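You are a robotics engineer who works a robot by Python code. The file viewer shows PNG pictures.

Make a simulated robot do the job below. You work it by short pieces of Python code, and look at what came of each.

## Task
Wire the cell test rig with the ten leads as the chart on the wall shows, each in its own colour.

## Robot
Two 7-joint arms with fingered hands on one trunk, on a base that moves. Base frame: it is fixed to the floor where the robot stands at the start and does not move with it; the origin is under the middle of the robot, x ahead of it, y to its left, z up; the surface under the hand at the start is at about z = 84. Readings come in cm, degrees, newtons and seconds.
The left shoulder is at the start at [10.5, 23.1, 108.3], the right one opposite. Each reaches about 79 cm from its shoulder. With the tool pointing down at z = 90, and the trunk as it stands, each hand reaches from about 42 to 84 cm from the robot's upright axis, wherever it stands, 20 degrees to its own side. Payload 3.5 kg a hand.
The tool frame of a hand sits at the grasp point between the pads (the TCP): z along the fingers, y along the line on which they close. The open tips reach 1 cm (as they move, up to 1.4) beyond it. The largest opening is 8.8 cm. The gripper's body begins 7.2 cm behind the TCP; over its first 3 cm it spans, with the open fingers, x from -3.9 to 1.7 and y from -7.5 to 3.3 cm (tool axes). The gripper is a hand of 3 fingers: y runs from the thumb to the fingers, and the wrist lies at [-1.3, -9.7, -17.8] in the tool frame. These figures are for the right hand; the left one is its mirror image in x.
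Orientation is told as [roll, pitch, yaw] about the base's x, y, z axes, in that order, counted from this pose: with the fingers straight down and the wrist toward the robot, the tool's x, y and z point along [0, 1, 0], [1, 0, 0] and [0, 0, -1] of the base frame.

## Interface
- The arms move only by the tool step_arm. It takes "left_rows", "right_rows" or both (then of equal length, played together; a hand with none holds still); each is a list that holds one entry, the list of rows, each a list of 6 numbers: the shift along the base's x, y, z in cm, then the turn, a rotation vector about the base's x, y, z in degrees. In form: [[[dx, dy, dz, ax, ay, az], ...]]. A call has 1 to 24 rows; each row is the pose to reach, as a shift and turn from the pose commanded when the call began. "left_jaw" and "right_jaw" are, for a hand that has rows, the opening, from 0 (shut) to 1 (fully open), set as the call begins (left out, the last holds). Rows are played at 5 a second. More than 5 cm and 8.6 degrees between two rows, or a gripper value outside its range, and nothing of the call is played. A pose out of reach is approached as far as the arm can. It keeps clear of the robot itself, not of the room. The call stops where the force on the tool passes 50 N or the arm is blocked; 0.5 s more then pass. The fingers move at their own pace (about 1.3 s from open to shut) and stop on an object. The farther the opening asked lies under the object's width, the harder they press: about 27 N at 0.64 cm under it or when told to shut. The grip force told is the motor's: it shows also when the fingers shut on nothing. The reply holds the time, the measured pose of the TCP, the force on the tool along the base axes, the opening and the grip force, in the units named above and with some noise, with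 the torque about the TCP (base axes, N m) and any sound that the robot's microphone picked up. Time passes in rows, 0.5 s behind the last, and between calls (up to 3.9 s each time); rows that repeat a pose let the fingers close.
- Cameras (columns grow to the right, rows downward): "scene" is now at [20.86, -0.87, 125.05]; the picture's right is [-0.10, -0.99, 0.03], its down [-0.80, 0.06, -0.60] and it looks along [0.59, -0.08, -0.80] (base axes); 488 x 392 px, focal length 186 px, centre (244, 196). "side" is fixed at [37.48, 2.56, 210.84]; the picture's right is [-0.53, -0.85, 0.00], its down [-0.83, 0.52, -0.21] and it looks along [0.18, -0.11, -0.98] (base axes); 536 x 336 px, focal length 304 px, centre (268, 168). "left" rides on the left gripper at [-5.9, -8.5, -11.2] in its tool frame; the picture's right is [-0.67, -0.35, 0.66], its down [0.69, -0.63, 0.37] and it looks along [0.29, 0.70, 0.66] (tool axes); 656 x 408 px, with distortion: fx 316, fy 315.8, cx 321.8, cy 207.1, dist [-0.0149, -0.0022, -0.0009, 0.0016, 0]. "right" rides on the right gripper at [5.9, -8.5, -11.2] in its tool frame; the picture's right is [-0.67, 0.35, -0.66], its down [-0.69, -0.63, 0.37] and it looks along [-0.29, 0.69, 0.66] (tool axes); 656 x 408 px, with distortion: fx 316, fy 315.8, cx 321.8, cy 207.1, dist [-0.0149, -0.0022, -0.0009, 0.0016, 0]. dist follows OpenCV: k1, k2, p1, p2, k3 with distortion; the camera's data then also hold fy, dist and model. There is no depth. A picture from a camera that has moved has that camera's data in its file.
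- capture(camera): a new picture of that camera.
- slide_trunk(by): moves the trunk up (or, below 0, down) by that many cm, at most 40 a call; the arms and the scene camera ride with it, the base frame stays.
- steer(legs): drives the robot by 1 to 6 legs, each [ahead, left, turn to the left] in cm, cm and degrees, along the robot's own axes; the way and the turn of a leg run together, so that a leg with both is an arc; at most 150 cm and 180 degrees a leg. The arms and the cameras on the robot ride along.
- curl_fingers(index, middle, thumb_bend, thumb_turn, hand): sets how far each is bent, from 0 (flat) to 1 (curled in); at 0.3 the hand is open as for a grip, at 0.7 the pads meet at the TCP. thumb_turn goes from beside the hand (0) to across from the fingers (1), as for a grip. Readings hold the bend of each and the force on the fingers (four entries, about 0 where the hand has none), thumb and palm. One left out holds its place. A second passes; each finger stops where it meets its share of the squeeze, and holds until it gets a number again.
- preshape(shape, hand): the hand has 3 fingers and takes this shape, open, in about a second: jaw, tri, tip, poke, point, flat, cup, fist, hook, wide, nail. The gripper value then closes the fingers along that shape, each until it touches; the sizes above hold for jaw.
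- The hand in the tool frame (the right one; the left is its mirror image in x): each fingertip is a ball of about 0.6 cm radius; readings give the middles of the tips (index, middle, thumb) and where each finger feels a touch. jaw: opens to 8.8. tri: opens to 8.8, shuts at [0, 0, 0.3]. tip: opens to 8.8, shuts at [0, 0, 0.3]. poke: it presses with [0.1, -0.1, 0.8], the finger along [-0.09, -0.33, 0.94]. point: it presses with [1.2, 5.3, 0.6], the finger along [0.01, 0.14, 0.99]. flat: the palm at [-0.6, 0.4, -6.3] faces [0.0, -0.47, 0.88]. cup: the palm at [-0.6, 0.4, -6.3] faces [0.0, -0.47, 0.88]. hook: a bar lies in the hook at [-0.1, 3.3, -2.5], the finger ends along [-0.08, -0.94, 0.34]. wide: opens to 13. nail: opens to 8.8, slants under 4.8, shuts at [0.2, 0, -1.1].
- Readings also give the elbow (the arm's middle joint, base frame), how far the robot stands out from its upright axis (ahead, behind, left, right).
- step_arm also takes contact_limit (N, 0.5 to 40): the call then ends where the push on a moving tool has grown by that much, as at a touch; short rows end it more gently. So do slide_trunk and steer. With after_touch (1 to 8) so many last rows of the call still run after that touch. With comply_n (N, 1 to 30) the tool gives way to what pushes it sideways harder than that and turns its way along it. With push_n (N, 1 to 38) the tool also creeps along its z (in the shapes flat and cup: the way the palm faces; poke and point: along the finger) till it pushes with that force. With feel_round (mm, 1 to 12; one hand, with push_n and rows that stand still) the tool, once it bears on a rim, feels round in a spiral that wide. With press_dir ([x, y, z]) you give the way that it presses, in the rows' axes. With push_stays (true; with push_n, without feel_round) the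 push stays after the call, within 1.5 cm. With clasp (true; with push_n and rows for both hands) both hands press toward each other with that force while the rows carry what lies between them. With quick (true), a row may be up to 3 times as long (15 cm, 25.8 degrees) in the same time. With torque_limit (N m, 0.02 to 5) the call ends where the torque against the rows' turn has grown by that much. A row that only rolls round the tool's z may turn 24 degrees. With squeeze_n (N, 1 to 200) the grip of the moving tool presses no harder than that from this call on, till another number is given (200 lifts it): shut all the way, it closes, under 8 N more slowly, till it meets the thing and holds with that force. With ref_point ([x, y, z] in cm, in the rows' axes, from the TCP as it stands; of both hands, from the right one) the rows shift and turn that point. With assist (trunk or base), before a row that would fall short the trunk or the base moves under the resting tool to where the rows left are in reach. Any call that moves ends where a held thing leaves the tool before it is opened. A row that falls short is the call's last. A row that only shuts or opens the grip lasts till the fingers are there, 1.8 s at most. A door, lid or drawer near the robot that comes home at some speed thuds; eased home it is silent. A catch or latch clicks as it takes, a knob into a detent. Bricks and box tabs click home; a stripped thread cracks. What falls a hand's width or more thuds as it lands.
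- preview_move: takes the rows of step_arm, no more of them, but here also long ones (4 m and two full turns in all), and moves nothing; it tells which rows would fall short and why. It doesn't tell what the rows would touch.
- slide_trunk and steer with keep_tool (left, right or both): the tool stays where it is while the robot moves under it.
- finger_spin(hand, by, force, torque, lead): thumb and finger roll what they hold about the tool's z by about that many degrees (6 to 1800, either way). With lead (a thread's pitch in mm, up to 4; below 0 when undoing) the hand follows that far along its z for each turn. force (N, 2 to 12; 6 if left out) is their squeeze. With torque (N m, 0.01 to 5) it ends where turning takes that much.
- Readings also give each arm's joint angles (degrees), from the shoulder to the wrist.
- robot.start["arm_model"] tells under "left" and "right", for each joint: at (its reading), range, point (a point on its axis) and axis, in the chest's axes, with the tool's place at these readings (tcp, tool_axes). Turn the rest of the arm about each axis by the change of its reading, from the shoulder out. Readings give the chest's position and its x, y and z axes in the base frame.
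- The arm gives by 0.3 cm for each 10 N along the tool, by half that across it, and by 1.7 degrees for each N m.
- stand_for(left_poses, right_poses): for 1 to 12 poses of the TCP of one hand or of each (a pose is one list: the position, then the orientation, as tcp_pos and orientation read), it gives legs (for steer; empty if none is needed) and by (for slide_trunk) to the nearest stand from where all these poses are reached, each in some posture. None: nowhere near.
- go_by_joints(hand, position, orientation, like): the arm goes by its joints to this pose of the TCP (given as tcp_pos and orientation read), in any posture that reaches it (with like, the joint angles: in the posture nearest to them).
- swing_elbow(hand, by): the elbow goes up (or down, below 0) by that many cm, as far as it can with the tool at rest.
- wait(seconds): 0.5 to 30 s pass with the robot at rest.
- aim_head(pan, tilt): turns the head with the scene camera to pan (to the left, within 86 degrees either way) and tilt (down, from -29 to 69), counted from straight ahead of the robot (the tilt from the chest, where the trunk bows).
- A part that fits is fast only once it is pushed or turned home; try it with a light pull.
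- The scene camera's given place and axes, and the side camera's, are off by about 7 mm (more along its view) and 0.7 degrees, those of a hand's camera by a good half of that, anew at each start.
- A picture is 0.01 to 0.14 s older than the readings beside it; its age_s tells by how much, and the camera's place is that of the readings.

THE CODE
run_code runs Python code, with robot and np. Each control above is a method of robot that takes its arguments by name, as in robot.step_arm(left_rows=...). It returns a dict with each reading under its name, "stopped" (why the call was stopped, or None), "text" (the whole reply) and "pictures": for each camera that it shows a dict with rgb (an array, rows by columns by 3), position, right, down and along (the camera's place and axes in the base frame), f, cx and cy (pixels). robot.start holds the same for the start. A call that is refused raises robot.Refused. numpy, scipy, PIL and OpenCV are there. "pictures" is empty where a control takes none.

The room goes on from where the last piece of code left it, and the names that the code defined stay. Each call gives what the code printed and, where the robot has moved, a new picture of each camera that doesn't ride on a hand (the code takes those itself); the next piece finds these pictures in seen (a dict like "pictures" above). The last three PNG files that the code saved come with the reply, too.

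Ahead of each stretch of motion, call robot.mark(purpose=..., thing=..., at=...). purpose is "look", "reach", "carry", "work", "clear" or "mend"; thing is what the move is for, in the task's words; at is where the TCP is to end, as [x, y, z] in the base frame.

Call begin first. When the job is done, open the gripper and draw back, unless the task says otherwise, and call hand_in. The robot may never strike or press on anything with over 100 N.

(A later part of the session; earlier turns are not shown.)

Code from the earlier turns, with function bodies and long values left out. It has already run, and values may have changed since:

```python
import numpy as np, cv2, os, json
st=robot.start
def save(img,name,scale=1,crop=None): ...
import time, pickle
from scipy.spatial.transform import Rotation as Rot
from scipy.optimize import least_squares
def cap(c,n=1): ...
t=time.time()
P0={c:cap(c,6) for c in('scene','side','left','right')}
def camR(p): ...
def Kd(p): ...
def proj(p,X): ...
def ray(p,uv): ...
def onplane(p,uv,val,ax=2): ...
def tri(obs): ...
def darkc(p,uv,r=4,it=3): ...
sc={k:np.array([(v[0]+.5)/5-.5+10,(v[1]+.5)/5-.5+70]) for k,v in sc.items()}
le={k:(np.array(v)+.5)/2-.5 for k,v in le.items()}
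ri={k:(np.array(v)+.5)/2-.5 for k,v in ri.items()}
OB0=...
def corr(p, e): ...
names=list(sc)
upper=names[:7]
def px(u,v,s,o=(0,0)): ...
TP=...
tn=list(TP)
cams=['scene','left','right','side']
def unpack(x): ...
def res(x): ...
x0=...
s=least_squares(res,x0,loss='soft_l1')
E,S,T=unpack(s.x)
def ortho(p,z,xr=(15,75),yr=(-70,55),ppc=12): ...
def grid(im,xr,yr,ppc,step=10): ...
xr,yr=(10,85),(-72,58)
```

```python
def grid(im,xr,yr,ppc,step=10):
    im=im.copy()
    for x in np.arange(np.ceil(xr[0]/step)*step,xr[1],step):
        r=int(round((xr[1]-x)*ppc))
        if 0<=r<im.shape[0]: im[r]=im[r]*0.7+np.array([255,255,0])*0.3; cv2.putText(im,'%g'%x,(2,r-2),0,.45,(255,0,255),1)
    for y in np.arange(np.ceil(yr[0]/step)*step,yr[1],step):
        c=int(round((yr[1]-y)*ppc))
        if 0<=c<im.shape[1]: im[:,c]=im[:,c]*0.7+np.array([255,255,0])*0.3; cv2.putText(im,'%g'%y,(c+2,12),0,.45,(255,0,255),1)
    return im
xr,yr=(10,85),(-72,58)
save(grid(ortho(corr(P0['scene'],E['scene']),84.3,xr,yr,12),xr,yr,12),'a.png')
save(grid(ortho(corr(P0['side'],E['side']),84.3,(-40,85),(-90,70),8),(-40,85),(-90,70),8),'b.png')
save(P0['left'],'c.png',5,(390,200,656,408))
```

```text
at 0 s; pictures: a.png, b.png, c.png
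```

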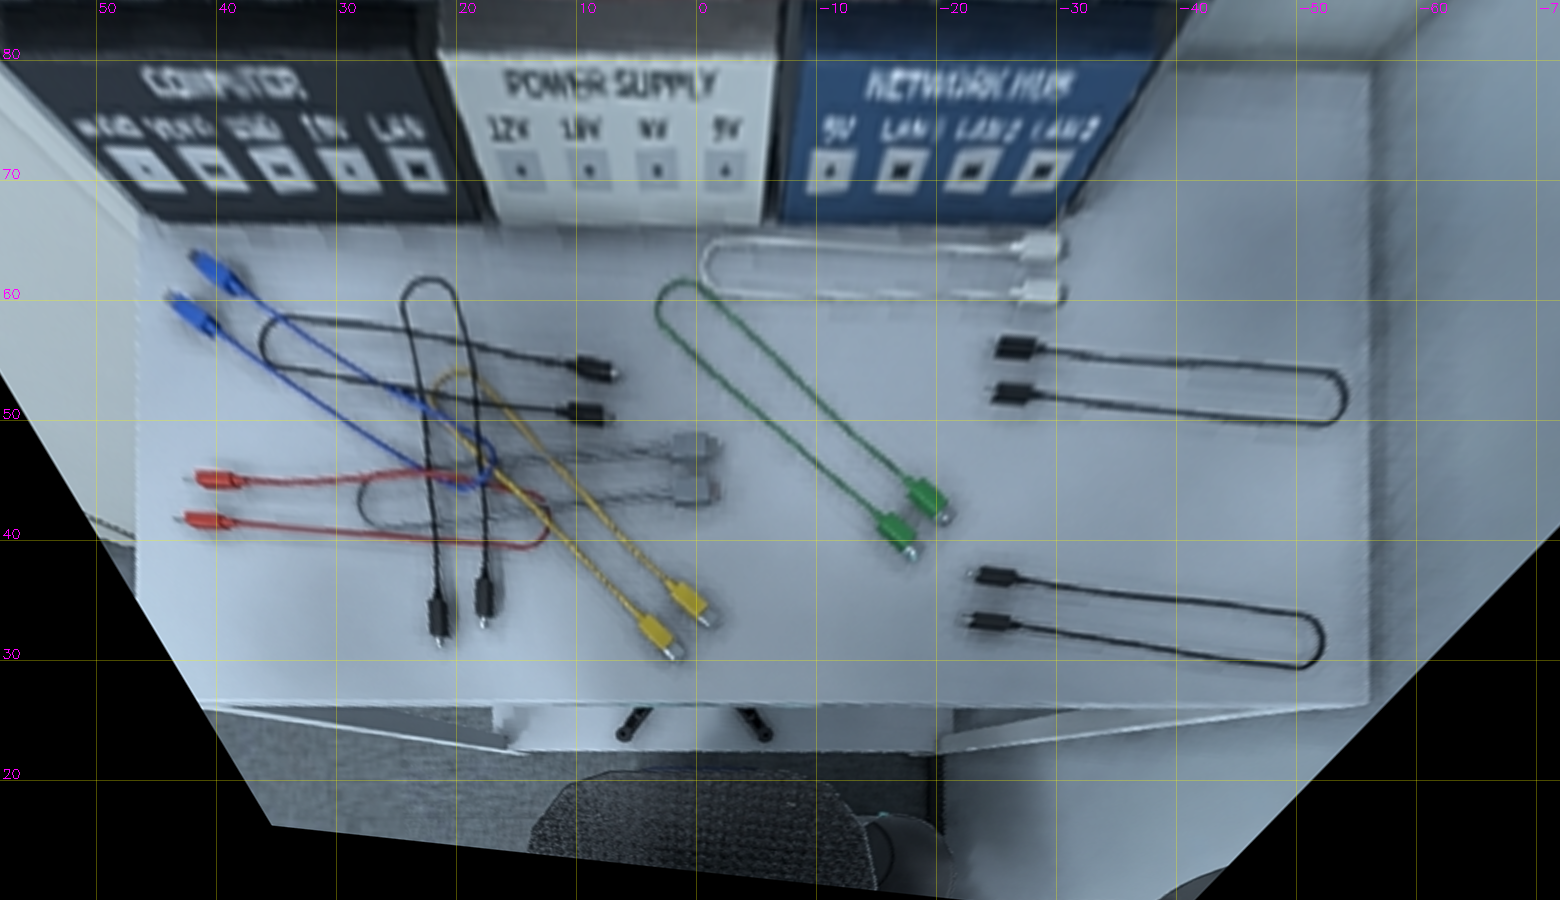

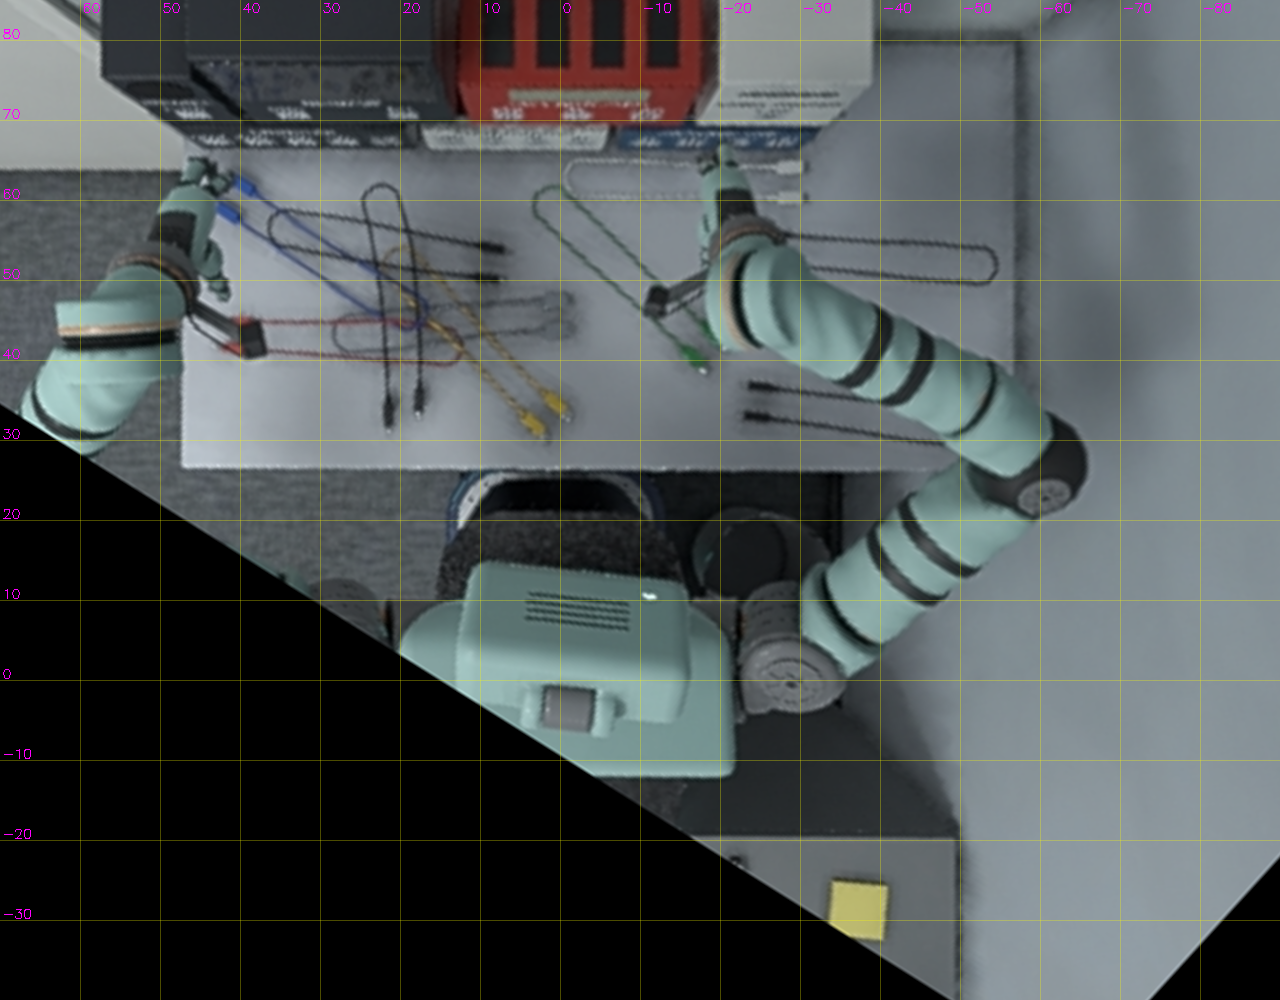

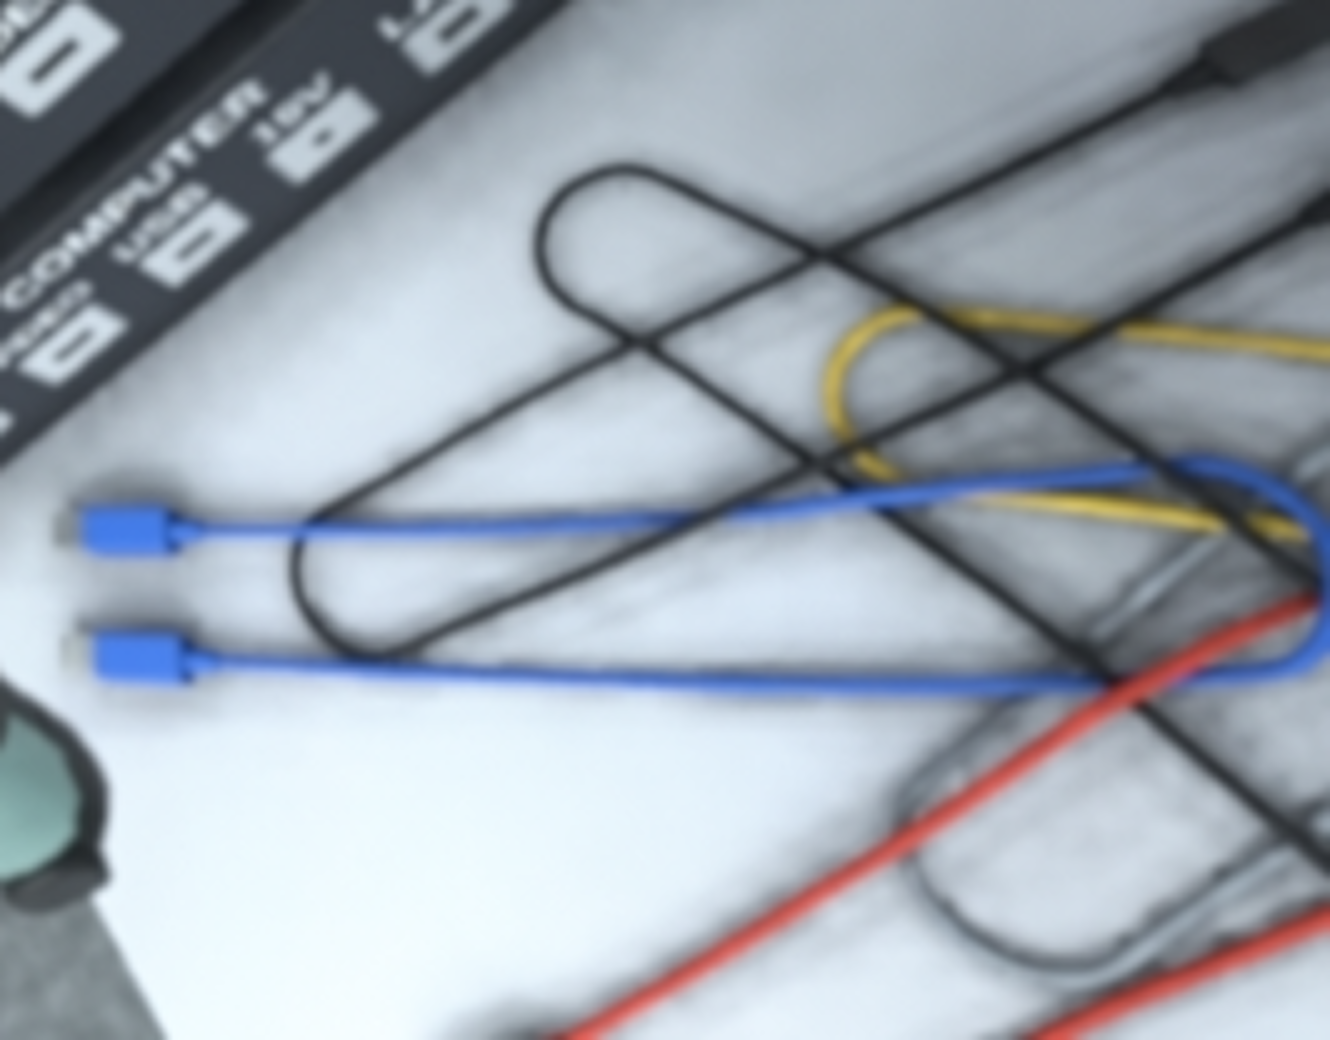

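```python
AM=st['arm_model']
R0=np.array([[0,1,0],[1,0,0],[0,0,-1.]]).T
def o2R(o): return Rot.from_euler('xyz',o,degrees=True).as_matrix()@R0
def R2o(R): return Rot.from_matrix(R@R0.T).as_euler('xyz',degrees=True)
def rod(a,t):
    K=np.array([[0,-a[2],a[1]],[a[2],0,-a[0]],[-a[1],a[0],0]]); return np.eye(3)+np.sin(t)*K+(1-np.cos(t))*K@K
ARM={}
for h in AM:
    m=AM[h]; ax=np.array(m['axis']); ax/=np.linalg.norm(ax,axis=1,keepdims=True)
    Rt=np.array(m['tool_axes']).T; u,s_,vt=np.linalg.svd(Rt)
    ARM[h]=dict(at=np.array(m['at']),rng=np.array(m['range']),pt=np.array(m['point']),ax=ax,tcp=np.array(m['tcp']),Rt=u@vt)
def chest(r): return np.array(r['chest position']),np.array(r['chest axes']).T
def fk(h,q,ch):
    A=ARM[h]; R=ch[1].copy(); t=ch[0].copy(); pts=[];axs=[]
    for i in range(7):
        pts.append(R@A['pt'][i]+t); axs.append(R@A['ax'][i])
        Ri=rod(A['ax'][i],np.radians(q[i]-A['at'][i]))
        t=t+R@(A['pt'][i]-Ri@A['pt'][i]); R=R@Ri
    return R@A['tcp']+t,R@A['Rt'],np.array(pts),np.array(axs)
CH0=chest(st)
for h in ARM:
    p,R,pts,axs=fk(h,st[h+'_joint angles'],CH0); print(h,p,R2o(R),pts[3]); print((pts-p)@R); print(axs@R)
def ik(h,p,R,q0,ch,it=60,center=0.0):
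    A=ARM[h]; q=np.array(q0,float); lo,hi=A['rng'].T; mid=(lo+hi)/2; half=(hi-lo)/2
    for k in range(it):
        pp,RR,pts,axs=fk(h,q,ch)
        e=np.r_[(p-pp)/20,Rot.from_matrix(R@RR.T).as_rotvec()]
        J=np.r_[np.cross(axs,pp-pts).T/20,axs.T]
        if np.linalg.norm(e)<1e-3 and (center==0 or k>it-10): break
        Ji=J.T@np.linalg.inv(J@J.T+1e-3*np.eye(6))
        dq=Ji@e
        if center and k<it-12:
            g=-((q-mid)/half)**5; dq+=center*(np.eye(7)-Ji@J)@g
        dq=np.degrees(dq); dq*=min(1,15/np.abs(dq).max()); q=np.clip(q+dq,lo+1,hi-1)
    pp,RR,pts,axs=fk(h,q,ch)
    err=np.linalg.norm(p-pp)+np.degrees(np.linalg.norm(Rot.from_matrix(R@RR.T).as_rotvec()))/3
    return q,err,pts
def Rgrip(h,phi,th):
    a=np.array([np.cos(np.radians(phi)),np.sin(np.radians(phi)),0]);u=np.array([0,0,1.]);l=np.cross(u,a)
    y=l if h=='right' else -l; z=np.sin(np.radians(th))*a-np.cos(np.radians(th))*u
    return np.array([np.cross(y,z),y,z]).T
def follow(h,q,ch,p1,R1,n=14,center=.3):
    p0,R0_,_,_=fk(h,q,ch); rv=Rot.from_matrix(R1@R0_.T).as_rotvec(); worst=0
    for s_ in np.linspace(0,1,n+1)[1:]:
        q,err,pts=ik(h,p0+(p1-p0)*s_,Rot.from_rotvec(rv*s_).as_matrix()@R0_,q,ch,it=25,center=center); worst=max(worst,err)
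    return q,err,worst,pts
PL={'red':([43,39.5],88),'blue':([60,40.5],57),'A':([34,19.4],180),'B':([52,9],-97),'grey':([46,0.3],-88),'yel':([33.5,2],-140),'grn':([42,-18],-138),'white':([62,-28.5],-91),'C':([54,-26.5],88),'D':([35,-24.5],86)}
for h in('right','left'):
  for n,(xy,phi) in PL.items():
    q,err,w,pts=follow(h,st[h+'_joint angles'],CH0,np.r_[xy,84.8],Rgrip(h,phi,25))
    print(h,n,np.round(q),'err %.1f %.1f'%(err,w),'elbow',pts[3].round(0))
  for y in(41,26,13,3,-10,-25):
    q,err,w,pts=follow(h,st[h+'_joint angles'],CH0,np.r_[64.5,y,88],Rgrip(h,0,25))
    print(h,'sock',y,np.round(q),'err %.1f %.1f'%(err,w),'elbow',pts[3].round(0))
```

```text
left [ 49.59  29.86 123.73] [ 0.08 -0.18  0.02] [ 25.49  45.93 121.5 ]
[[-12.57 -41.35  17.73]
 [ -6.73 -38.99  15.34]
 [  0.6  -34.94  11.97]
 [ 16.08 -24.1    2.18]
 [ 12.9  -18.58  -5.  ]
 [  1.27  -9.69 -17.78]
 [  1.28  -6.38 -13.4 ]]
[[-0.96 -0.07  0.29]
 [-0.25 -0.31 -0.92]
 [-0.81 -0.45  0.37]
 [-0.13  0.76  0.64]
 [ 0.6  -0.46  0.66]
 [-0.05 -0.99  0.12]
 [ 0.   -0.6  -0.8 ]]
right [ 53.15 -13.38 115.07] [-0.01 -0.13  0.02] [ 30.35 -38.99 124.93]
[[ -3.91 -44.87   9.1 ]
 [ -9.67 -42.68   6.36]
 [-15.13 -37.16   1.76]
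 [-25.6  -22.78  -9.91]
 [-18.68 -17.21 -13.53]
 [ -1.28  -9.68 -17.78]
 [ -1.27  -6.37 -13.39]]
[[-0.96  0.07 -0.29]
 [-0.22  0.49  0.84]
 [-0.61  0.61 -0.51]
 [ 0.06 -0.6  -0.8 ]
 [ 0.9   0.39 -0.22]
 [ 0.74 -0.05  0.67]
 [ 0.    0.6   0.8 ]]
right red [119. -22. -67.   3. -73. 102. -10.] err 20.8 70.5 elbow [ 30.   0. 108.]
right blue [  96.  -10.  -55.   18.  -69.   78. -166.] err 73.3 73.3 elbow [ 35.  -7. 101.]
right A [ 127.  -22. -142.   14.  -95.  163. -121.] err 16.0 16.0 elbow [ 30.  -0. 109.]
right B [ 130.   -0. -115.   68. -117.   95. -118.] err 0.0 0.0 elbow [ 35.  -7. 116.]
right grey [ 136.   16. -116.  107. -126.   89.  -99.] err 0.0 0.0 elbow [ 36. -14. 122.]
right yel [ 134.    6. -107.   97. -100.  114.  -73.] err 0.0 0.0 elbow [ 35.  -9. 119.]
right grn [ 128.   41. -120.  119. -121.  108.  -81.] err 0.0 0.0 elbow [ 38. -28. 121.]
right white [ 117.   61. -119.  100. -144.   70. -127.] err 0.0 0.0 elbow [ 35. -39. 117.]
right C [ 98.  58. -98.  59. -84. 127. -35.] err 0.0 56.0 elbow [ 36. -39. 109.]
right D [ 60.  84. -52. 118. -87. 109.   6.] err 0.0 67.3 elbow [ 23. -51. 106.]
right sock 41 [ 105.  -19.  -80.   12.  -84.   42. -171.] err 40.0 40.0 elbow [ 32.  -2. 103.]
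right sock 26 [ 109.  -11.  -75.   11.  -83.   50. -171.] err 32.8 32.8 elbow [ 34.  -5. 106.]
right sock 13 [ 106.   16.  -81.   47.  -89.   49. -171.] err 27.7 27.7 elbow [ 40. -17. 108.]
right sock 3 [ 103.   35.  -82.   68.  -89.   47. -171.] err 27.0 27.0 elbow [ 41. -27. 109.]
right sock -10 [  92.   51.  -70.   74.  -89.   56. -171.] err 33.6 33.6 elbow [ 38. -36. 107.]
right sock -25 [  83.   56.  -54.   55.  -89.   77. -171.] err 46.9 46.9 elbow [ 36. -40. 105.]
left red [ 51. 106. -55. 140.  60. -79.  86.] err 0.0 0.0 elbow [ 15.  53. 113.]
left blue [ 63.  88. -59. 101.  76. -46.  15.] err 0.0 0.0 elbow [ 23.  51. 108.]
left A [ 144.   31. -142.  122.  155.  -80.  171.] err 0.0 0.0 elbow [ 35.  22. 127.]
left B [ 169.  -22.   -2.    3.  163. -163. -121.] err 92.3 115.6 elbow [ 15.  -2. 125.]
left grey [  80.   33.  -54.   82.  154. -117.  -82.] err 0.0 0.0 elbow [39. 30. 98.]
left yel [ 169.  -22. -146.   24.  163. -163.  171.] err 87.2 87.2 elbow [ 20.  -3. 122.]
left grn [ 169.   26.    9.    3.  142. -158. -171.] err 110.2 110.2 elbow [ 20.  19. 138.]
left white [ 118.   -9.  -14.    3.   72. -123.  163.] err 51.3 51.3 elbow [ 35.   6. 113.]
left C [117. -22. -74.   6.  75. -98.  88.] err 20.4 20.4 elbow [ 30.  -0. 107.]
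left D [ 130.  -22.  -91.   51.  120. -120.  131.] err 6.1 6.1 elbow [ 28.  -1. 111.]
left sock 41 [  61.   53.   -1.   54.  120. -113.  -65.] err 0.0 0.0 elbow [31. 43. 97.]
left sock 26 [ 60.  52. -19.  77. 115. -91. -50.] err 0.0 0.0 elbow [32. 43. 96.]
left sock 13 [ 71.  48. -38.  83. 105. -76. -38.] err 0.0 0.0 elbow [35. 39. 98.]
left sock 3 [ 79.  38. -48.  79.  98. -71. -29.] err 0.0 0.0 elbow [38. 33. 99.]
left sock -10 [ 89.  19. -53.  63.  90. -67. -25.] err 0.0 0.0 elbow [ 40.  22. 101.]
left sock -25 [103. -10. -54.  21.  91. -55. -38.] err 3.6 3.6 elbow [ 35.   6. 104.]
at 0 s; pictures: none, as the robot has not moved
```

```python
LAST=dict(st)
def pose(h,r=None):
    r=r or LAST; return np.array(r[h+'_tcp_pos'],float),o2R(r[h+'_orientation'])
CMD={h:pose(h) for h in('left','right')}
def rv(R): return np.degrees(Rot.from_matrix(R).as_rotvec())
def Rv(v): return Rot.from_rotvec(np.radians(v)).as_matrix()
def densify(way,blend=4.0):
    # way: list of (p,R); corners rounded by a moving average over the path
    P=[way[0][0]];Q=[way[0][1]]
    for (p0,Ra),(p1,Rb) in zip(way[:-1],way[1:]):
        w=rv(Rb@Ra.T); L=max(np.linalg.norm(p1-p0),np.linalg.norm(w)/1.9); n=max(2,int(L/0.1))
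        for s in np.linspace(0,1,n+1)[1:]: P.append(p0+(p1-p0)*s); Q.append(Rv(w*s)@Ra)
    P=np.array(P); qs=Rot.from_matrix(np.array(Q)).as_quat()
    for i in range(1,len(qs)):
        if qs[i]@qs[i-1]<0: qs[i]*=-1
    k=int(blend/0.1)
    if k>0 and len(way)>2:
        X=np.c_[P,qs]; X=np.r_[np.repeat(X[:1],k,0),X,np.repeat(X[-1:],k,0)]
        X=np.array([np.convolve(X[:,j],np.ones(k+1)/(k+1),'valid') for j in range(7)]).T
        P,qs=X[:,:3],X[:,3:]
    return P,Rot.from_quat(qs)
def plan(way,v=4.2,blend=4.0,nmin=2,n=None,ramp=2.5):
    P,Q=densify(way,blend)
    d=np.maximum(np.linalg.norm(np.diff(P,axis=0),axis=1),np.degrees((Q[1:]*Q[:-1].inv()).magnitude())/1.9)
    s=np.r_[0,np.cumsum(d+1e-9)]; L=s[-1]
    def prof(n):
        t=np.arange(n)+.5; w=np.minimum(1,np.minimum(t,n-t)/ramp); return w/w.sum()*L
    if n is None:
        n=nmin
        while prof(n).max()>v: n+=1
    idx=np.clip(np.searchsorted(s,np.cumsum(prof(n))),0,len(s)-1); idx[-1]=len(s)-1
    out=[(P[i],Q[i].as_matrix()) for i in idx]; out[-1]=(np.array(way[-1][0],float),way[-1][1])
    return out
def torows(c,poses): return [[float(x) for x in np.r_[p-c[0],rv(R@c[1].T)].round(3)] for p,R in poses]
LOG=[]
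def brief(r,hs):
    for h in hs:
        print(h,'tcp',r[h+'_tcp_pos'],r[h+'_orientation'],'F',r[h+'_wrist_force'],'M',r[h+'_moment'],'w',r[h+'_gripper_width'],'g',r[h+'_gripper_force'],'ff',r[h+'_finger forces'])
        print('   q',r[h+'_joint angles'],'elbow',r[h+'_elbow'],'tips',r[h+'_fingertips'])
    extra=[l for l in r['text'].split('\n') if not l.startswith(('left_','right_','trunk travel','robot x','stands out','chest ','head pan'))]
    print('   stopped:',r['stopped'],'|',' | '.join(extra))
def upd(r):
    global LAST
    LAST={k:v for k,v in r.items() if k!='pictures'}; LOG.append(LAST); return r
def play(jobs,jaw=None,quiet=False,**kw):
    # jobs: {hand: list of poses}
    n=max(len(v) for v in jobs.values()); jobs={h:list(v)+[v[-1]]*(n-len(v)) for h,v in jobs.items()}
    for i in range(0,n,24):
        a={h+'_rows':[torows(CMD[h],v[i:i+24])] for h,v in jobs.items()}
        if jaw and i==0:
            for h,j in jaw.items(): a[h+'_jaw']=float(j)
        r=upd(robot.step_arm(**a,**kw))
        for h,v in jobs.items():
            tgt=v[i:i+24][-1]; m=pose(h)
            soft=any(k in kw for k in('push_n','comply_n'))
            if r['stopped'] or soft or np.linalg.norm(m[0]-tgt[0])>1.0: CMD[h]=m
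            else: CMD[h]=tgt
        if r['stopped']: break
    if not quiet or r['stopped']: brief(r,jobs)
    return r
def prev(h,poses):
    k=max(1,int(np.ceil(len(poses)/24))); ps=poses[::-1][::k][::-1]
    r=robot.preview_move(**{h+'_rows':[torows(CMD[h],ps)]}); print(r['text']); return r
hov=(np.array([45.1,39.5,92.]),Rgrip('left',88,25))
ps=plan([CMD['left'],hov]); print(len(ps))
r=prev('left',ps+plan([hov,(np.array([45.1,39.5,85.]),hov[1]),(np.array([41.7,40.5,85.]),hov[1]),(np.array([64.6,41.5,88.]),Rgrip('left',0,25)),(np.array([64.6,40,101.]),Rgrip('left',0,25))],blend=0,n=12))
print({k:v for k,v in r.items() if k not in('text','pictures')})
def simplan(h,poses,q=None,ch=None,center=.3):
    q=np.array(LAST[h+'_joint angles'] if q is None else q,float); ch=ch or chest(LAST); out=[]
    for p,R in poses:
        q,err,pts=ik(h,p,R,q,ch,it=25,center=center); out.append((q,err,pts[3]))
    return out
```

```text
11
every row is in reach
left fingertips at the last pose, as now bent (base frame): [[64.0, 35.1, 100.7], [65.4, 35.0, 101.2], [64.5, 45.0, 101.0]]
{'stopped': None, 'every row is in reach': '', 'left fingertips at the last pose, as now bent (base frame)': [[64.0, 35.1, 100.7], [65.4, 35.0, 101.2], [64.5, 45.0, 101.0]]}
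at 0 s; pictures: scene, side
```

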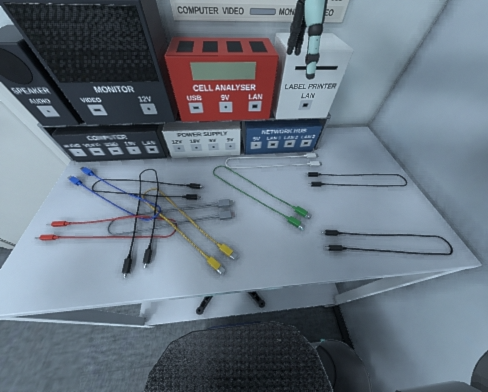

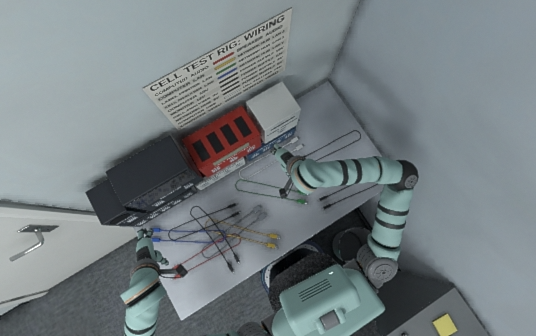

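```python
def chat(y=0,turn=0,x=0,ch=None):
    ch=ch or CH0; Rz=Rv([0,0,turn]); return Rz@ch[0]+np.array([x,y,0]),Rz@ch[1]
def swivel(h,p,R,ch,branch=-1):
    # all postures along the self-motion, joint limits ignored while tracing
    A=ARM[h]; keep=A['rng'].copy(); A['rng']=np.array([[-720,720]]*7,float); out=[]
    try:
        for q0 in ([70,50,-40,80,100,-80,0],[100,20,-80,80,90,-80,100],[70,50,-40,80,100,-80,-100]):
            q,err,pts=ik(h,p,R,q0,ch,it=80)
            if err<.2: break
        if err>.2: return []
        if q[3]%360>180: return []
        if np.sign((q[5]+180)%360-180)!=branch: q[4]+=180;q[5]*=-1;q[6]+=180
        q,err,pts=ik(h,p,R,q,ch,it=30); q00=q.copy()
        for sg in(1,-1):
            q=q00.copy(); nprev=None
            for k in range(30):
                pp,RR,pts,axs=fk(h,q,ch); J=np.r_[np.cross(axs,pp-pts).T/20,axs.T]
                n=np.linalg.svd(J)[2][-1]
                if nprev is None: n=n*np.sign(n[2])*sg
                elif n@nprev<0: n=-n
                nprev=n; q,err,pts=ik(h,p,R,q+10*n,ch,it=6)
                qq=(q+180)%360-180
                if err<.2: out.append((min((qq-keep[:,0]).min(),(keep[:,1]-qq).min()),qq,pts[3]))
    finally: A['rng']=keep
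    return out
def best(h,p,R,ch,name=''):
    o=[x for x in swivel(h,np.array(p,float),R,ch) if x[2][2]>93 and x[2][1]>-49]
    if not o: print(name,h,'none'); return None
    b=max(o,key=lambda x:x[0]); ok=[x[2][2] for x in o if x[0]>0]
    print(name,h,'margin %.0f'%b[0],b[1].round(0),'elbow',b[2].round(0),'elbow z range',(round(min(ok)),round(max(ok))) if ok else None); return b
for y,t in((0,0),(15,0),(0,-25)):
    print('--- base',y,t); ch=chat(y,t)
    for h in('left','right'):
        best(h,[33.4,21.3,85],Rgrip(h,180,25),ch,'A1'); best(h,[35.1,17.5,85],Rgrip(h,180,25),ch,'A2')
for y,t in((0,-15),(0,-25),(0,-35)):
    print('--- base',y,t); ch=chat(y,t)
    for n,xy in(('C1',(56,-26.7)),('C2',(52.3,-26.5)),('D1',(36.8,-25)),('D2',(33.1,-24.5))): best('left',[*xy,85],Rgrip('left',87,25),ch,n)
    for ys in(3,-15.6,26): best('left',[64.5,ys,88],Rgrip('left',0,25),ch,'s%g'%ys)
for y in(0,10):
    print('--- base',y); ch=chat(y)
    for n,xy in(('C2',(52.3,-26.5)),('D1',(36.8,-25))):
        best('right',[*xy,85],Rgrip('right',87,25),ch,n); best('right',[*xy,85],Rgrip('left',87,30),ch,n+'rev')
    for ys in(3,-10): best('right',[64.5,ys,88],Rgrip('left',0,30),ch,'rev s%g'%ys)
for y in(15,22,28):
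    print('--- base',y); ch=chat(y)
    for ys in(36.6,31.5,21,-21,-26): best('right',[64.5,ys,88],Rgrip('right',0,25),ch,'s%g'%ys)
    for n in('white','yel','grn','B','grey'): best('right',[*PL[n][0],85],Rgrip('right',PL[n][1],25),ch,n)
for y in(0,15):
    print('--- base',y); ch=chat(y)
    for n in('grey','B','blue','red'): best('left',[*PL[n][0],85],Rgrip('left',PL[n][1],25),ch,n)
```

```text
lbow [ 38.   4. 111.] elbow z range (106, 121)
A2 right margin 35 [ 122.   12. -104.   84.  -93.  124.  -56.] elbow [ 38.   2. 115.] elbow z range (106, 122)
--- base 0 -25
A1 left margin -3 [ 134.   89. -145.  147.  137. -107. -153.] elbow [ 41.  34. 120.] elbow z range None
A2 left margin 3 [ 134.   76. -143.  141.  141.  -98. -158.] elbow [ 44.  28. 122.] elbow z range (105, 122)
A1 right none
A2 right none
--- base 0 -15
C1 left none
C2 left margin 9 [ 112.  -14.  -91.   27.  100. -111.  105.] elbow [ 33.  -5. 106.] elbow z range (101, 109)
D1 left margin 15 [ 118.   -8.  -90.   68.  125. -136.  152.] elbow [ 35.  -4. 109.] elbow z range (104, 119)
D2 left margin 13 [ 122.  -10.  -91.   72. -150.  135. -122.] elbow [ 33.  -5. 111.] elbow z range (107, 120)
s3 left margin 46 [ 56.  50. -21.  98.  93. -85. -19.] elbow [41. 33. 94.] elbow z range (93, 124)
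s-15.6 left margin 65 [ 99.  42. -80.  79.  93. -47.  -8.] elbow [ 47.  20. 108.] elbow z range (93, 122)
s26 left margin 47 [ 32.  62.  10.  91. 117. -97. -45.] elbow [32. 42. 94.] elbow z range (94, 116)
--- base 0 -25
C1 left margin 30 [ 107.    7.  -89.   47.  101. -118.  116.] elbow [ 41.  -5. 107.] elbow z range (95, 114)
C2 left margin 32 [ 108.    9.  -89.   57.  106. -125.  128.] elbow [ 42.  -4. 108.] elbow z range (93, 116)
D1 left margin 27 [ 124.    4. -101.   81. -135.  124. -111.] elbow [ 37.  -7. 114.] elbow z range (110, 122)
D2 left margin 25 [ 123.    2.  -97.   84. -139.  130. -109.] elbow [ 37.  -8. 114.] elbow z range (110, 122)
s3 left margin 37 [ 40.  61.  -8. 107.  96. -84. -17.] elbow [42. 33. 94.] elbow z range (94, 122)
s-15.6 left margin 53 [ 65.  40. -29.  91.  78. -85.  -4.] elbow [47. 18. 94.] elbow z range (94, 124)
s26 left margin 43 [  9.  66.  30.  95. 121. -95. -47.] elbow [32. 42. 94.] elbow z range (94, 115)
--- base 0 -35
C1 left margin 44 [ 112.   26. -103.   69.  112. -115.  128.] elbow [ 46.  -6. 111.] elbow z range (98, 119)
C2 left margin 37 [ 116.   25. -106.   76.  117. -115.  135.] elbow [ 45.  -6. 113.] elbow z range (102, 120)
D1 left margin 37 [ 125.   15. -106.   93. -127.  119.  -99.] elbow [ 40. -10. 117.] elbow z range (108, 124)
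D2 left margin 35 [ 127.   12. -105.   96. -124.  120.  -95.] elbow [ 38. -11. 117.] elbow z range (109, 125)
s3 left margin 31 [ 12.  88.   2. 113. 101. -55. -22.] elbow [ 42.  36. 104.] elbow z range (94, 117)
s-15.6 left margin 41 [ 54.  56. -23. 103.  81. -83.   2.] elbow [49. 20. 95.] elbow z range (93, 123)
s26 left margin 47 [ -13.   62.   50.   97. -112.   95.   73.] elbow [32. 41. 95.] elbow z range (93, 127)
--- base 0
C2 right margin 43 [  99.   62. -100.   67.  -79.  121.  -29.] elbow [ 35. -41. 111.] elbow z range (100, 117)
C2rev right margin 11 [ 122.   90. -136.  118.   40.  -11.  112.] elbow [ 24. -49. 118.] elbow z range (93, 119)
D1 right margin 30 [ 110.   85. -114.  114.  -66.   91.   -4.] elbow [ 27. -48. 116.] elbow z range (94, 117)
D1rev right margin -15 [168.  92. 162. 146. -20. -29. 171.] elbow [ 17. -49. 123.] elbow z range None
rev s3 right margin 19 [ 102.    1.  -71.   42.   93. -137. -153.] elbow [ 38. -11. 104.] elbow z range (98, 113)
rev s-10 right margin -7 [ 140.  -29.  154.   75. -143.  -51.  133.] elbow [ 28.   1. 113.] elbow z range None
--- base 10
C2 right margin 31 [ 102.   64. -116.   54.  -81.  131.  -54.] elbow [ 35. -31. 111.] elbow z range (104, 114)
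C2rev right margin 39 [ 16.  74.   1. 105. 102. -60.  45.] elbow [ 14. -43.  97.] elbow z range (95, 117)
D1 right margin 40 [ 58.  93. -56. 104. -92. 122. -22.] elbow [ 20. -42. 109.] elbow z range (99, 119)
D1rev right margin 9 [ 124.  137. -137.  135.  100.  -29.   31.] elbow [  1. -42. 110.] elbow z range (105, 127)
rev s3 right margin -8 [ 139.  -31.  153.   70. -142.  -57.  139.] elbow [ 27.  12. 112.] elbow z range None
rev s-10 right margin 27 [ 119.   43. -116.   89. -137.   99.  -38.] elbow [ 39. -20. 117.] elbow z range (97, 117)
--- base 15
s36.6 right margin 9 [107. -11. -49.  11.  97. -57. -48.] elbow [ 35.  10. 106.] elbow z range (106, 106)
s31.5 right margin 35 [109.  12. -87.  46. 119. -44. -34.] elbow [ 40.  -0. 108.] elbow z range (97, 115)
s21 right margin 55 [100.  32. -79.  70. 107. -48. -29.] elbow [ 41. -11. 107.] elbow z range (93, 120)
s-21 right margin 50 [  58.   47.    4.   64.  114. -114.  -56.] elbow [ 32. -26.  94.] elbow z range (93, 118)
s-26 right margin 46 [  61.   49.    7.   54.  115. -118.  -63.] elbow [ 32. -27.  96.] elbow z range (95, 115)
white right margin 52 [ 46.  56. -14.  92.  58. -99.  43.] elbow [ 26. -31.  93.] elbow z range (93, 119)
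yel right margin 17 [ 147.   20. -127.  127.  -90.   82.  -59.] elbow [ 33.  -0. 127.] elbow z range (109, 129)
grn right margin 15 [ 126.   70. -129.  129.  108. -109.  155.] elbow [ 31. -27. 120.] elbow z range (110, 125)
B right margin 40 [ 117.   31. -103.  102.  103. -110.  132.] elbow [ 40.  -9. 115.] elbow z range (100, 126)
grey right margin 14 [ 138.   38. -130.  130.   85.  -81.  136.] elbow [ 36. -11. 125.] elbow z range (99, 129)
--- base 22
s36.6 right margin 39 [108.  16. -87.  52. 117. -43. -32.] elbow [ 40.   5. 109.] elbow z range (96, 117)
s31.5 right margin 50 [106.  27. -86.  64. 112. -43. -30.] elbow [ 41.  -1. 109.] elbow z range (93, 119)
s21 right margin 62 [ 88.  40. -62.  78. 102. -59. -30.] elbow [ 39. -10. 103.] elbow z range (94, 122)
s-21 right margin 44 [  63.   53.    1.   48.  120. -115.  -68.] elbow [ 32. -21.  98.] elbow z range (96, 115)
s-26 right margin 23 [  88.   42.   89.   25.   25. -132.  -91.] elbow [ 37. -16. 104.] elbow z range (102, 109)
white right margin 60 [ 44.  60.  -9.  84.  59. -88.  30.] elbow [ 25. -25.  95.] elbow z range (94, 119)
yel right margin 8 [ 150.   26. -139.  136.  -95.   72.  -55.] elbow [ 33.   4. 129.] elbow z range (110, 130)
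grn right margin 16 [ 120.   85. -126.  128.   98. -110.  144.] elbow [ 26. -25. 118.] elbow z range (103, 122)
B right margin 32 [ 123.   41. -114.  112.   96.  -98.  129.] elbow [ 39.  -6. 119.] elbow z range (98, 127)
grey right margin 9 [ 136.   53. -136.  135.   75.  -82.  131.] elbow [ 34. -11. 124.] elbow z range (94, 127)
--- base 28
s36.6 right margin 51 [105.  28. -86.  66. 112. -43. -30.] elbow [ 41.   4. 109.] elbow z range (93, 120)
s31.5 right margin 58 [ 95.  35. -71.  73. 103. -53. -28.] elbow [ 40.  -1. 105.] elbow z range (94, 121)
s21 right margin 62 [ 76.  43. -45.  82. 101. -72. -33.] elbow [37. -8. 99.] elbow z range (94, 122)
s-21 right margin 10 [  83.   59.  -44.   12.  150. -110.  -93.] elbow [ 35. -14. 106.] elbow z range (106, 106)
s-26 right none
white right margin 69 [ 43.  57.   2.  75.  57. -84.  15.] elbow [ 25. -19.  94.] elbow z range (94, 117)
yel right margin 2 [ 145.   40. -144.  142.  113.  -80.  170.] elbow [ 34.   2. 128.] elbow z range (110, 128)
grn right margin 20 [  34.   85.  -24.  124.  100. -141.  134.] elbow [ 18. -25. 103.] elbow z range (98, 119)
B right margin 26 [ 124.   51. -119.  118.   89.  -92.  125.] elbow [ 37.  -5. 120.] elbow z range (94, 127)
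grey right margin 7 [  46.   62.  -33.  137.   81. -138.  101.] elbow [ 25. -19.  95.] elbow z range (95, 125)
--- base 0
grey left margin 62 [ 95.  39. -79.  82. -77.  98.  20.] elbow [ 40.  31. 106.] elbow z range (93, 121)
B left margin 48 [103.  41. -95.  64. -76. 116. -16.] elbow [ 40.  31. 109.] elbow z range (98, 117)
blue left margin 45 [ 37.  65. -10.  99.  75. -76.   5.] elbow [22. 49. 95.] elbow z range (94, 120)
red left margin 6 [  10.   79.    0.  138.   68. -103.   71.] elbow [ 12.  53. 100.] elbow z range (96, 117)
--- base 15
grey left margin 35 [103.  12. -82.  54. -73.  97.  20.] elbow [ 40.  31. 106.] elbow z range (94, 115)
B left margin 36 [104.  14. -89.  38. -81. 121. -13.] elbow [ 40.  32. 106.] elbow z range (99, 111)
blue left margin 35 [ 52.  57. -30. 109.  66. -90.  34.] elbow [28. 60. 95.] elbow z range (95, 123)
red left margin 1 [ 138.   57. -142.  143.   69.  -83.  135.] elbow [ 33.  50. 125.] elbow z range (93, 126)
at 0 s; pictures: none, as the robot has not moved
```

```python
def wrist_solve(h,q4,R,ch):
    # both wrist solutions for given first four joints
    A=ARM[h]; Rb=ch[1].copy()
    for i in range(4): Rb=Rb@rod(A['ax'][i],np.radians(q4[i]-A['at'][i]))
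    M=Rb.T@R@A['Rt'].T; a,b,c=A['ax'][4:7]; v=M@c
    k0=(a@b)*(b@c); k1=a@c-k0; k2=a@np.cross(b,c); d=(a@v-k0)/np.hypot(k1,k2)
    if abs(d)>1: return []
    out=[]
    for sg in(1,-1):
        t6=np.arctan2(k2,k1)+sg*np.arccos(d); w=rod(b,t6)@c
        wp=w-a*(a@w); vp=v-a*(a@v); t5=np.arctan2(a@np.cross(wp,vp),wp@vp)
        M7=(rod(a,t5)@rod(b,t6)).T@M; t7=Rot.from_matrix(M7).as_rotvec()@c
        out.append((np.degrees([t5,t6,t7])+A['at'][4:7]+180)%360-180)
    return out
WR={'right':np.array([-1.28,-9.68,-17.78]),'left':np.array([1.28,-9.68,-17.78])}
def arm4(h,w,q,ch,it):
    for k in range(it):
        _,_,pts,axs=fk(h,q,ch); e=w-pts[5]; J=np.cross(axs[:4],pts[5]-pts[:4]).T
        if np.linalg.norm(e)<.01: break
        dq=np.degrees(J.T@np.linalg.solve(J@J.T+.5*np.eye(3),e)); dq*=min(1,15/np.abs(dq).max()); q=q.copy(); q[:4]+=dq; q[3]=max(q[3],3)
    return q,np.linalg.norm(e),J,pts
def swivel(h,p,R,ch):
    w=np.array(p,float)+R@WR[h]; q0,err,J,pts=arm4(h,w,np.array([90,45,-65,80,0,0,0.]),ch,60); rng=ARM[h]['rng']; out=[]
    if err>.1: return out
    for sg in(1,-1):
        q=q0.copy(); npv=None; Jc=J
        for k in range(22):
            n=np.linalg.svd(Jc)[2][-1]
            if npv is None: n=n*np.sign(n[2])*sg
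            elif n@npv<0: n=-n
            npv=n; q=q.copy(); q[:4]+=8*n; q,err,Jc,pts=arm4(h,w,q,ch,8)
            if err<.1:
                for ws in wrist_solve(h,q[:4],R,ch):
                    qq=np.r_[q[:4],ws]; out.append((min((qq-rng[:,0]).min(),(rng[:,1]-qq).min()),qq,pts[3]))
    return out
def best(h,p,R,ch,name='',br=(-1,1),show=True):
    al=[x for x in swivel(h,p,R,ch) if x[2][2]>93 and x[2][1]>-49]; txt='%s %s'%(name,h[0]); ret={}
    for b in br:
        o=[x for x in al if np.sign(x[1][5])==b and x[0]>0]
        if not o: txt+=' | none'; continue
        bb=max(o,key=lambda x:x[0]); ret[b]=bb
        txt+=' | m%.0f %s el%s J7 %d..%d'%(bb[0],bb[1].round().astype(int).tolist(),bb[2].round().astype(int).tolist(),min(x[1][6] for x in o),max(x[1][6] for x in o))
    if show: print(txt)
    return ret
for y,t in((0,0),(10,0),(20,0)):
    print('--- base',y,t); ch=chat(y,t)
    for h in('left','right'):
        best(h,[33.4,21.3,85],Rgrip(h,180,25),ch,'A1'); best(h,[35.1,17.5,85],Rgrip(h,180,25),ch,'A2')
    for n,xy in(('C2',(52.3,-26.5)),('D1',(36.8,-25))): best('right',[*xy,85],Rgrip('right',87,25),ch,n)
    for ys in(21,3,-10,-26): best('right',[64.5,ys,88],Rgrip('right',0,25),ch,'s%g'%ys)
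    for n in('white','yel','grn','B','grey'): best('right',[*PL[n][0],85],Rgrip('right',PL[n][1],25),ch,n)
    for ys in(41,26,8,-15): best('left',[64.5,ys,88],Rgrip('left',0,25),ch,'s%g'%ys)
for y,t in((0,-25),):
    print('--- base',y,t); ch=chat(y,t)
    for n,xy in(('C1',(56,-26.7)),('C2',(52.3,-26.5)),('D1',(36.8,-25)),('D2',(33.1,-24.5))): best('left',[*xy,85],Rgrip('left',87,25),ch,n)
    for ys in(3,-10): best('left',[64.5,ys,88],Rgrip('left',0,25),ch,'s%g'%ys)
```

```text
-161] el[38, 30, 119] J7 -167..166 | m26 [124, 45, -116, 118, -98, 111, -53] el[38, 30, 119] J7 -69..-52
A1 r | none | none
A2 r | none | none
C2 r | m5 [117, 54, -137, 66, -159, -110, -147] el[37, -36, 116] J7 -151..-143 | m43 [100, 62, -101, 67, -78, 121, -30] el[35, -41, 111] J7 -44..-28
D1 r | none | m30 [112, 84, -116, 114, -65, 90, -4] el[27, -48, 116] J7 -12..-1
s21 r | m19 [112, -4, -92, 21, 137, -48, -47] el[36, -7, 107] J7 -57..-42 | m19 [112, -4, -92, 21, -68, 48, 108] el[36, -7, 107] J7 85..108
s3 r | m59 [96, 36, -73, 74, 105, -51, -29] el[40, -29, 106] J7 -110..-25 | m48 [88, 33, -60, 74, -116, 62, 120] el[40, -29, 102] J7 57..125
s-10 r | m62 [69, 40, -32, 82, 99, -83, -34] el[36, -36, 96] J7 -123..-32 | m61 [82, 52, -58, 83, -103, 61, 108] el[37, -39, 103] J7 12..109
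s-26 r | m53 [59, 46, -10, 77, 111, -100, -47] el[32, -41, 94] J7 -120..-47 | m66 [69, 64, -44, 78, -94, 72, 81] el[31, -45, 102] J7 -19..81
white r | m45 [60, 49, -35, 99, 63, -116, 71] el[32, -41, 95] J7 71..96 | m22 [120, 60, -125, 100, -141, 67, -124] el[35, -38, 118] J7 -150..-110
yel r | m7 [125, 8, -99, 98, 157, -129, -164] el[37, -11, 115] J7 -164..171 | m31 [125, 8, -99, 98, -116, 129, -77] el[37, -11, 115] J7 -94..-72
grn r | m14 [139, 33, -133, 119, 127, -89, 158] el[36, -23, 125] J7 -164..171 | m25 [130, 40, -122, 119, -119, 106, -80] el[37, -27, 122] J7 -110..-72
B r | m27 [113, 4, -91, 69, 107, -122, 129] el[38, -11, 109] J7 96..136 | m26 [122, 3, -103, 69, -136, 108, -124] el[37, -9, 113] J7 -171..-114
grey r | m37 [130, 19, -110, 107, 105, -98, 135] el[38, -16, 120] J7 102..153 | m32 [136, 17, -115, 107, -127, 89, -99] el[36, -14, 122] J7 -159..-86
s41 l | m45 [61, 49, 7, 54, 115, -119, -62] el[32, 42, 96] J7 -117..-54 | m53 [89, 75, -87, 55, -51, 75, 43] el[30, 47, 109] J7 -25..48
s26 l | m53 [59, 46, -10, 77, 111, -100, -47] el[32, 41, 94] J7 -120..-47 | m66 [69, 64, -44, 78, -94, 72, 81] el[31, 45, 102] J7 -19..81
s8 l | m62 [73, 41, -39, 82, 99, -77, -33] el[37, 35, 97] J7 -124..-31 | m60 [99, 54, -86, 83, -80, 42, 112] el[38, 37, 110] J7 21..112
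s-15 l | m38 [109, 15, -90, 51, 119, -42, -34] el[40, 17, 109] J7 -82..-27 | m38 [109, 15, -90, 51, -82, 42, 124] el[40, 17, 109] J7 77..124
--- base 10 0
A1 l | m4 [123, 35, -111, 114, 160, -111, -155] el[39, 35, 118] J7 -168..-140 | m30 [129, 33, -116, 114, -85, 104, -47] el[38, 33, 120] J7 -67..-46
A2 l | none | m39 [120, 30, -106, 105, -96, 119, -51] el[40, 32, 116] J7 -69..-50
A1 r | m3 [139, -12, -122, 62, -161, -120, -169] el[30, 8, 117] J7 -168..-168 | m18 [121, -5, -97, 62, -104, 140, -66] el[35, 4, 111] J7 -82..-65
A2 r | m2 [153, -18, -145, 70, -143, -108, 165] el[26, 11, 119] J7 164..170 | m26 [118, 3, -97, 71, -106, 138, -64] el[37, 0, 111] J7 -84..-62
C2 r | m8 [111, 59, -139, 53, -154, -125, -150] el[36, -29, 114] J7 -154..-142 | m30 [103, 64, -117, 54, -80, 131, -54] el[35, -31, 111] J7 -60..-53
D1 r | none | m40 [58, 93, -55, 104, -93, 122, -22] el[20, -42, 109] J7 -31..-22
s21 r | m47 [107, 24, -89, 61, 115, -41, -31] el[41, -11, 109] J7 -99..-25 | m46 [111, 24, -96, 61, -77, 37, 126] el[41, -11, 111] J7 67..127
s3 r | m62 [73, 39, -39, 82, 98, -77, -32] el[37, -25, 97] J7 -124..-30 | m58 [100, 53, -86, 82, -81, 42, 114] el[38, -26, 110] J7 23..114
s-10 r | m58 [61, 44, -18, 81, 106, -93, -42] el[33, -29, 94] J7 -121..-41 | m62 [71, 59, -44, 82, -101, 71, 91] el[33, -33, 101] J7 -8..92
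s-26 r | m48 [58, 46, 5, 64, 113, -116, -55] el[32, -31, 94] J7 -117..-44 | m64 [86, 76, -79, 66, -58, 68, 56] el[30, -37, 109] J7 -28..60
white r | m48 [50, 55, -21, 96, 59, -104, 53] el[28, -35, 94] J7 53..84 | m22 [117, 73, -125, 97, -141, 58, -132] el[31, -34, 117] J7 -163..-119
yel r | m13 [118, 26, -99, 119, 151, -132, -156] el[40, -11, 115] J7 -164..167 | m26 [141, 17, -118, 118, -93, 95, -62] el[35, -4, 124] J7 -96..-62
grn r | m13 [132, 56, -134, 127, 113, -100, 159] el[34, -25, 123] J7 153..168 | m16 [128, 59, -128, 128, -133, 107, -87] el[34, -27, 121] J7 -111..-75
B r | m40 [122, 21, -107, 93, 107, -104, 130] el[39, -8, 116] J7 106..141 | m34 [127, 19, -113, 93, -130, 97, -110] el[38, -7, 118] J7 -127..-98
grey r | m21 [138, 30, -126, 123, 93, -82, 136] el[36, -11, 125] J7 134..147 | m21 [138, 30, -126, 123, -134, 82, -91] el[36, -11, 125] J7 -158..-70
s41 l | m51 [57, 46, -3, 72, 113, -107, -51] el[32, 51, 94] J7 -116..-51 | m71 [75, 72, -58, 73, -77, 68, 70] el[30, 57, 106] J7 -26..71
s26 l | m61 [63, 39, -18, 83, 101, -94, -38] el[34, 47, 93] J7 -122..-37 | m61 [76, 57, -51, 83, -101, 65, 99] el[34, 52, 102] J7 -1..99
s8 l | m59 [95, 38, -73, 75, 105, -51, -30] el[40, 40, 106] J7 -111..-26 | m49 [88, 35, -60, 75, -115, 62, 120] el[40, 40, 102] J7 56..124
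s-15 l | none | none
--- base 20 0
A1 l | m4 [158, -7, -143, 95, -159, -87, 155] el[26, 23, 125] J7 155..155 | m41 [119, 19, -100, 97, -96, 123, -49] el[40, 37, 114] J7 -75..-48
A2 l | m6 [153, -9, -141, 83, -157, -97, 162] el[28, 22, 122] J7 155..168 | m35 [121, 12, -102, 85, -96, 127, -56] el[39, 34, 114] J7 -83..-56
A1 r | m4 [155, -7, -139, 90, -160, -92, 162] el[27, 17, 124] J7 155..162 | m38 [121, 15, -101, 91, -94, 124, -51] el[39, 5, 114] J7 -79..-50
A2 r | m2 [155, -5, -144, 94, -162, -88, 155] el[28, 16, 124] J7 155..155 | m41 [123, 20, -106, 96, -91, 118, -52] el[39, 3, 116] J7 -76..-52
C2 r | none | none
D1 r | none | m40 [96, 98, -107, 89, -90, 123, -47] el[20, -31, 114] J7 -59..-47
s21 r | m59 [87, 36, -59, 76, 99, -62, -28] el[40, -11, 102] J7 -112..-26 | m50 [87, 36, -59, 76, -114, 62, 119] el[40, -11, 102] J7 55..123
s3 r | m61 [62, 40, -18, 82, 103, -94, -39] el[34, -17, 94] J7 -122..-38 | m61 [76, 58, -51, 83, -99, 66, 97] el[34, -22, 102] J7 -3..97
s-10 r | m52 [57, 46, -3, 73, 112, -107, -50] el[32, -21, 94] J7 -115..-50 | m70 [69, 67, -44, 74, -90, 75, 73] el[30, -26, 103] J7 -25..73
s-26 r | m35 [69, 49, 18, 37, 106, -127, -71] el[34, -21, 99] J7 -113..-69 | m36 [88, 71, -88, 38, -53, 88, 30] el[32, -25, 108] J7 -16..33
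white r | m57 [44, 58, -8, 87, 58, -92, 33] el[25, -27, 93] J7 33..65 | m26 [109, 82, -119, 88, -134, 47, -146] el[28, -27, 115] J7 -170..-132
yel r | m9 [116, 44, -104, 135, 141, -131, -160] el[39, -11, 116] J7 -171..168 | m10 [147, 26, -134, 134, -95, 78, -56] el[33, 2, 128] J7 -91..-55
grn r | m15 [123, 81, -128, 129, 101, -110, 147] el[28, -26, 119] J7 145..164 | m14 [123, 81, -128, 129, -150, 110, -103] el[28, -26, 119] J7 -118..-92
B r | m34 [122, 38, -111, 110, 98, -100, 130] el[39, -7, 118] J7 122..143 | m26 [126, 36, -117, 109, -138, 94, -107] el[39, -5, 120] J7 -123..-87
grey r | m10 [135, 50, -132, 134, 78, -84, 133] el[35, -12, 124] J7 127..136 | m10 [135, 50, -132, 134, -150, 84, -96] el[35, -12, 124] J7 -167..170
s41 l | m57 [61, 45, -18, 81, 107, -93, -43] el[33, 60, 94] J7 -121..-43 | m63 [71, 60, -44, 81, -100, 71, 90] el[33, 63, 101] J7 -10..90
s26 l | m63 [77, 41, -45, 81, 100, -72, -32] el[37, 55, 99] J7 -124..-29 | m57 [100, 51, -86, 82, -82, 42, 115] el[38, 56, 110] J7 28..115
s8 l | m45 [108, 22, -89, 59, 116, -41, -32] el[41, 40, 109] J7 -97..-25 | m45 [108, 22, -89, 59, -86, 41, 127] el[41, 40, 109] J7 68..126
s-15 l | none | none
--- base 0 -25
C1 l | m30 [109, 7, -92, 47, 103, -116, 116] el[41, -5, 107] J7 77..117 | m29 [115, 6, -106, 47, -135, 107, -135] el[40, -6, 110] J7 -167..-127
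C2 l | m32 [109, 9, -91, 57, 108, -123, 127] el[41, -4, 108] J7 99..131 | m30 [121, 7, -112, 57, -126, 105, -126] el[39, -6, 113] J7 -166..171
D1 l | m23 [135, 0, -113, 81, 135, -105, 144] el[34, -8, 118] J7 114..167 | m27 [125, 4, -101, 81, -134, 123, -110] el[37, -7, 114] J7 -126..-99
D2 l | m21 [138, -2, -111, 84, 138, -106, 149] el[32, -9, 119] J7 124..167 | m24 [127, 1, -100, 84, -131, 124, -106] el[36, -8, 115] J7 -122..-95
s3 l | m37 [40, 63, -9, 107, 96, -81, -17] el[42, 34, 95] J7 -64..-17 | m37 [42, 68, -15, 107, -125, 74, 120] el[42, 35, 97] J7 110..136
s-10 l | m45 [59, 49, -26, 99, 84, -83, -5] el[46, 24, 94] J7 -22..-2 | m32 [69, 60, -45, 99, -130, 67, 140] el[48, 26, 101] J7 126..169
at 0 s; pictures: none, as the robot has not moved
```

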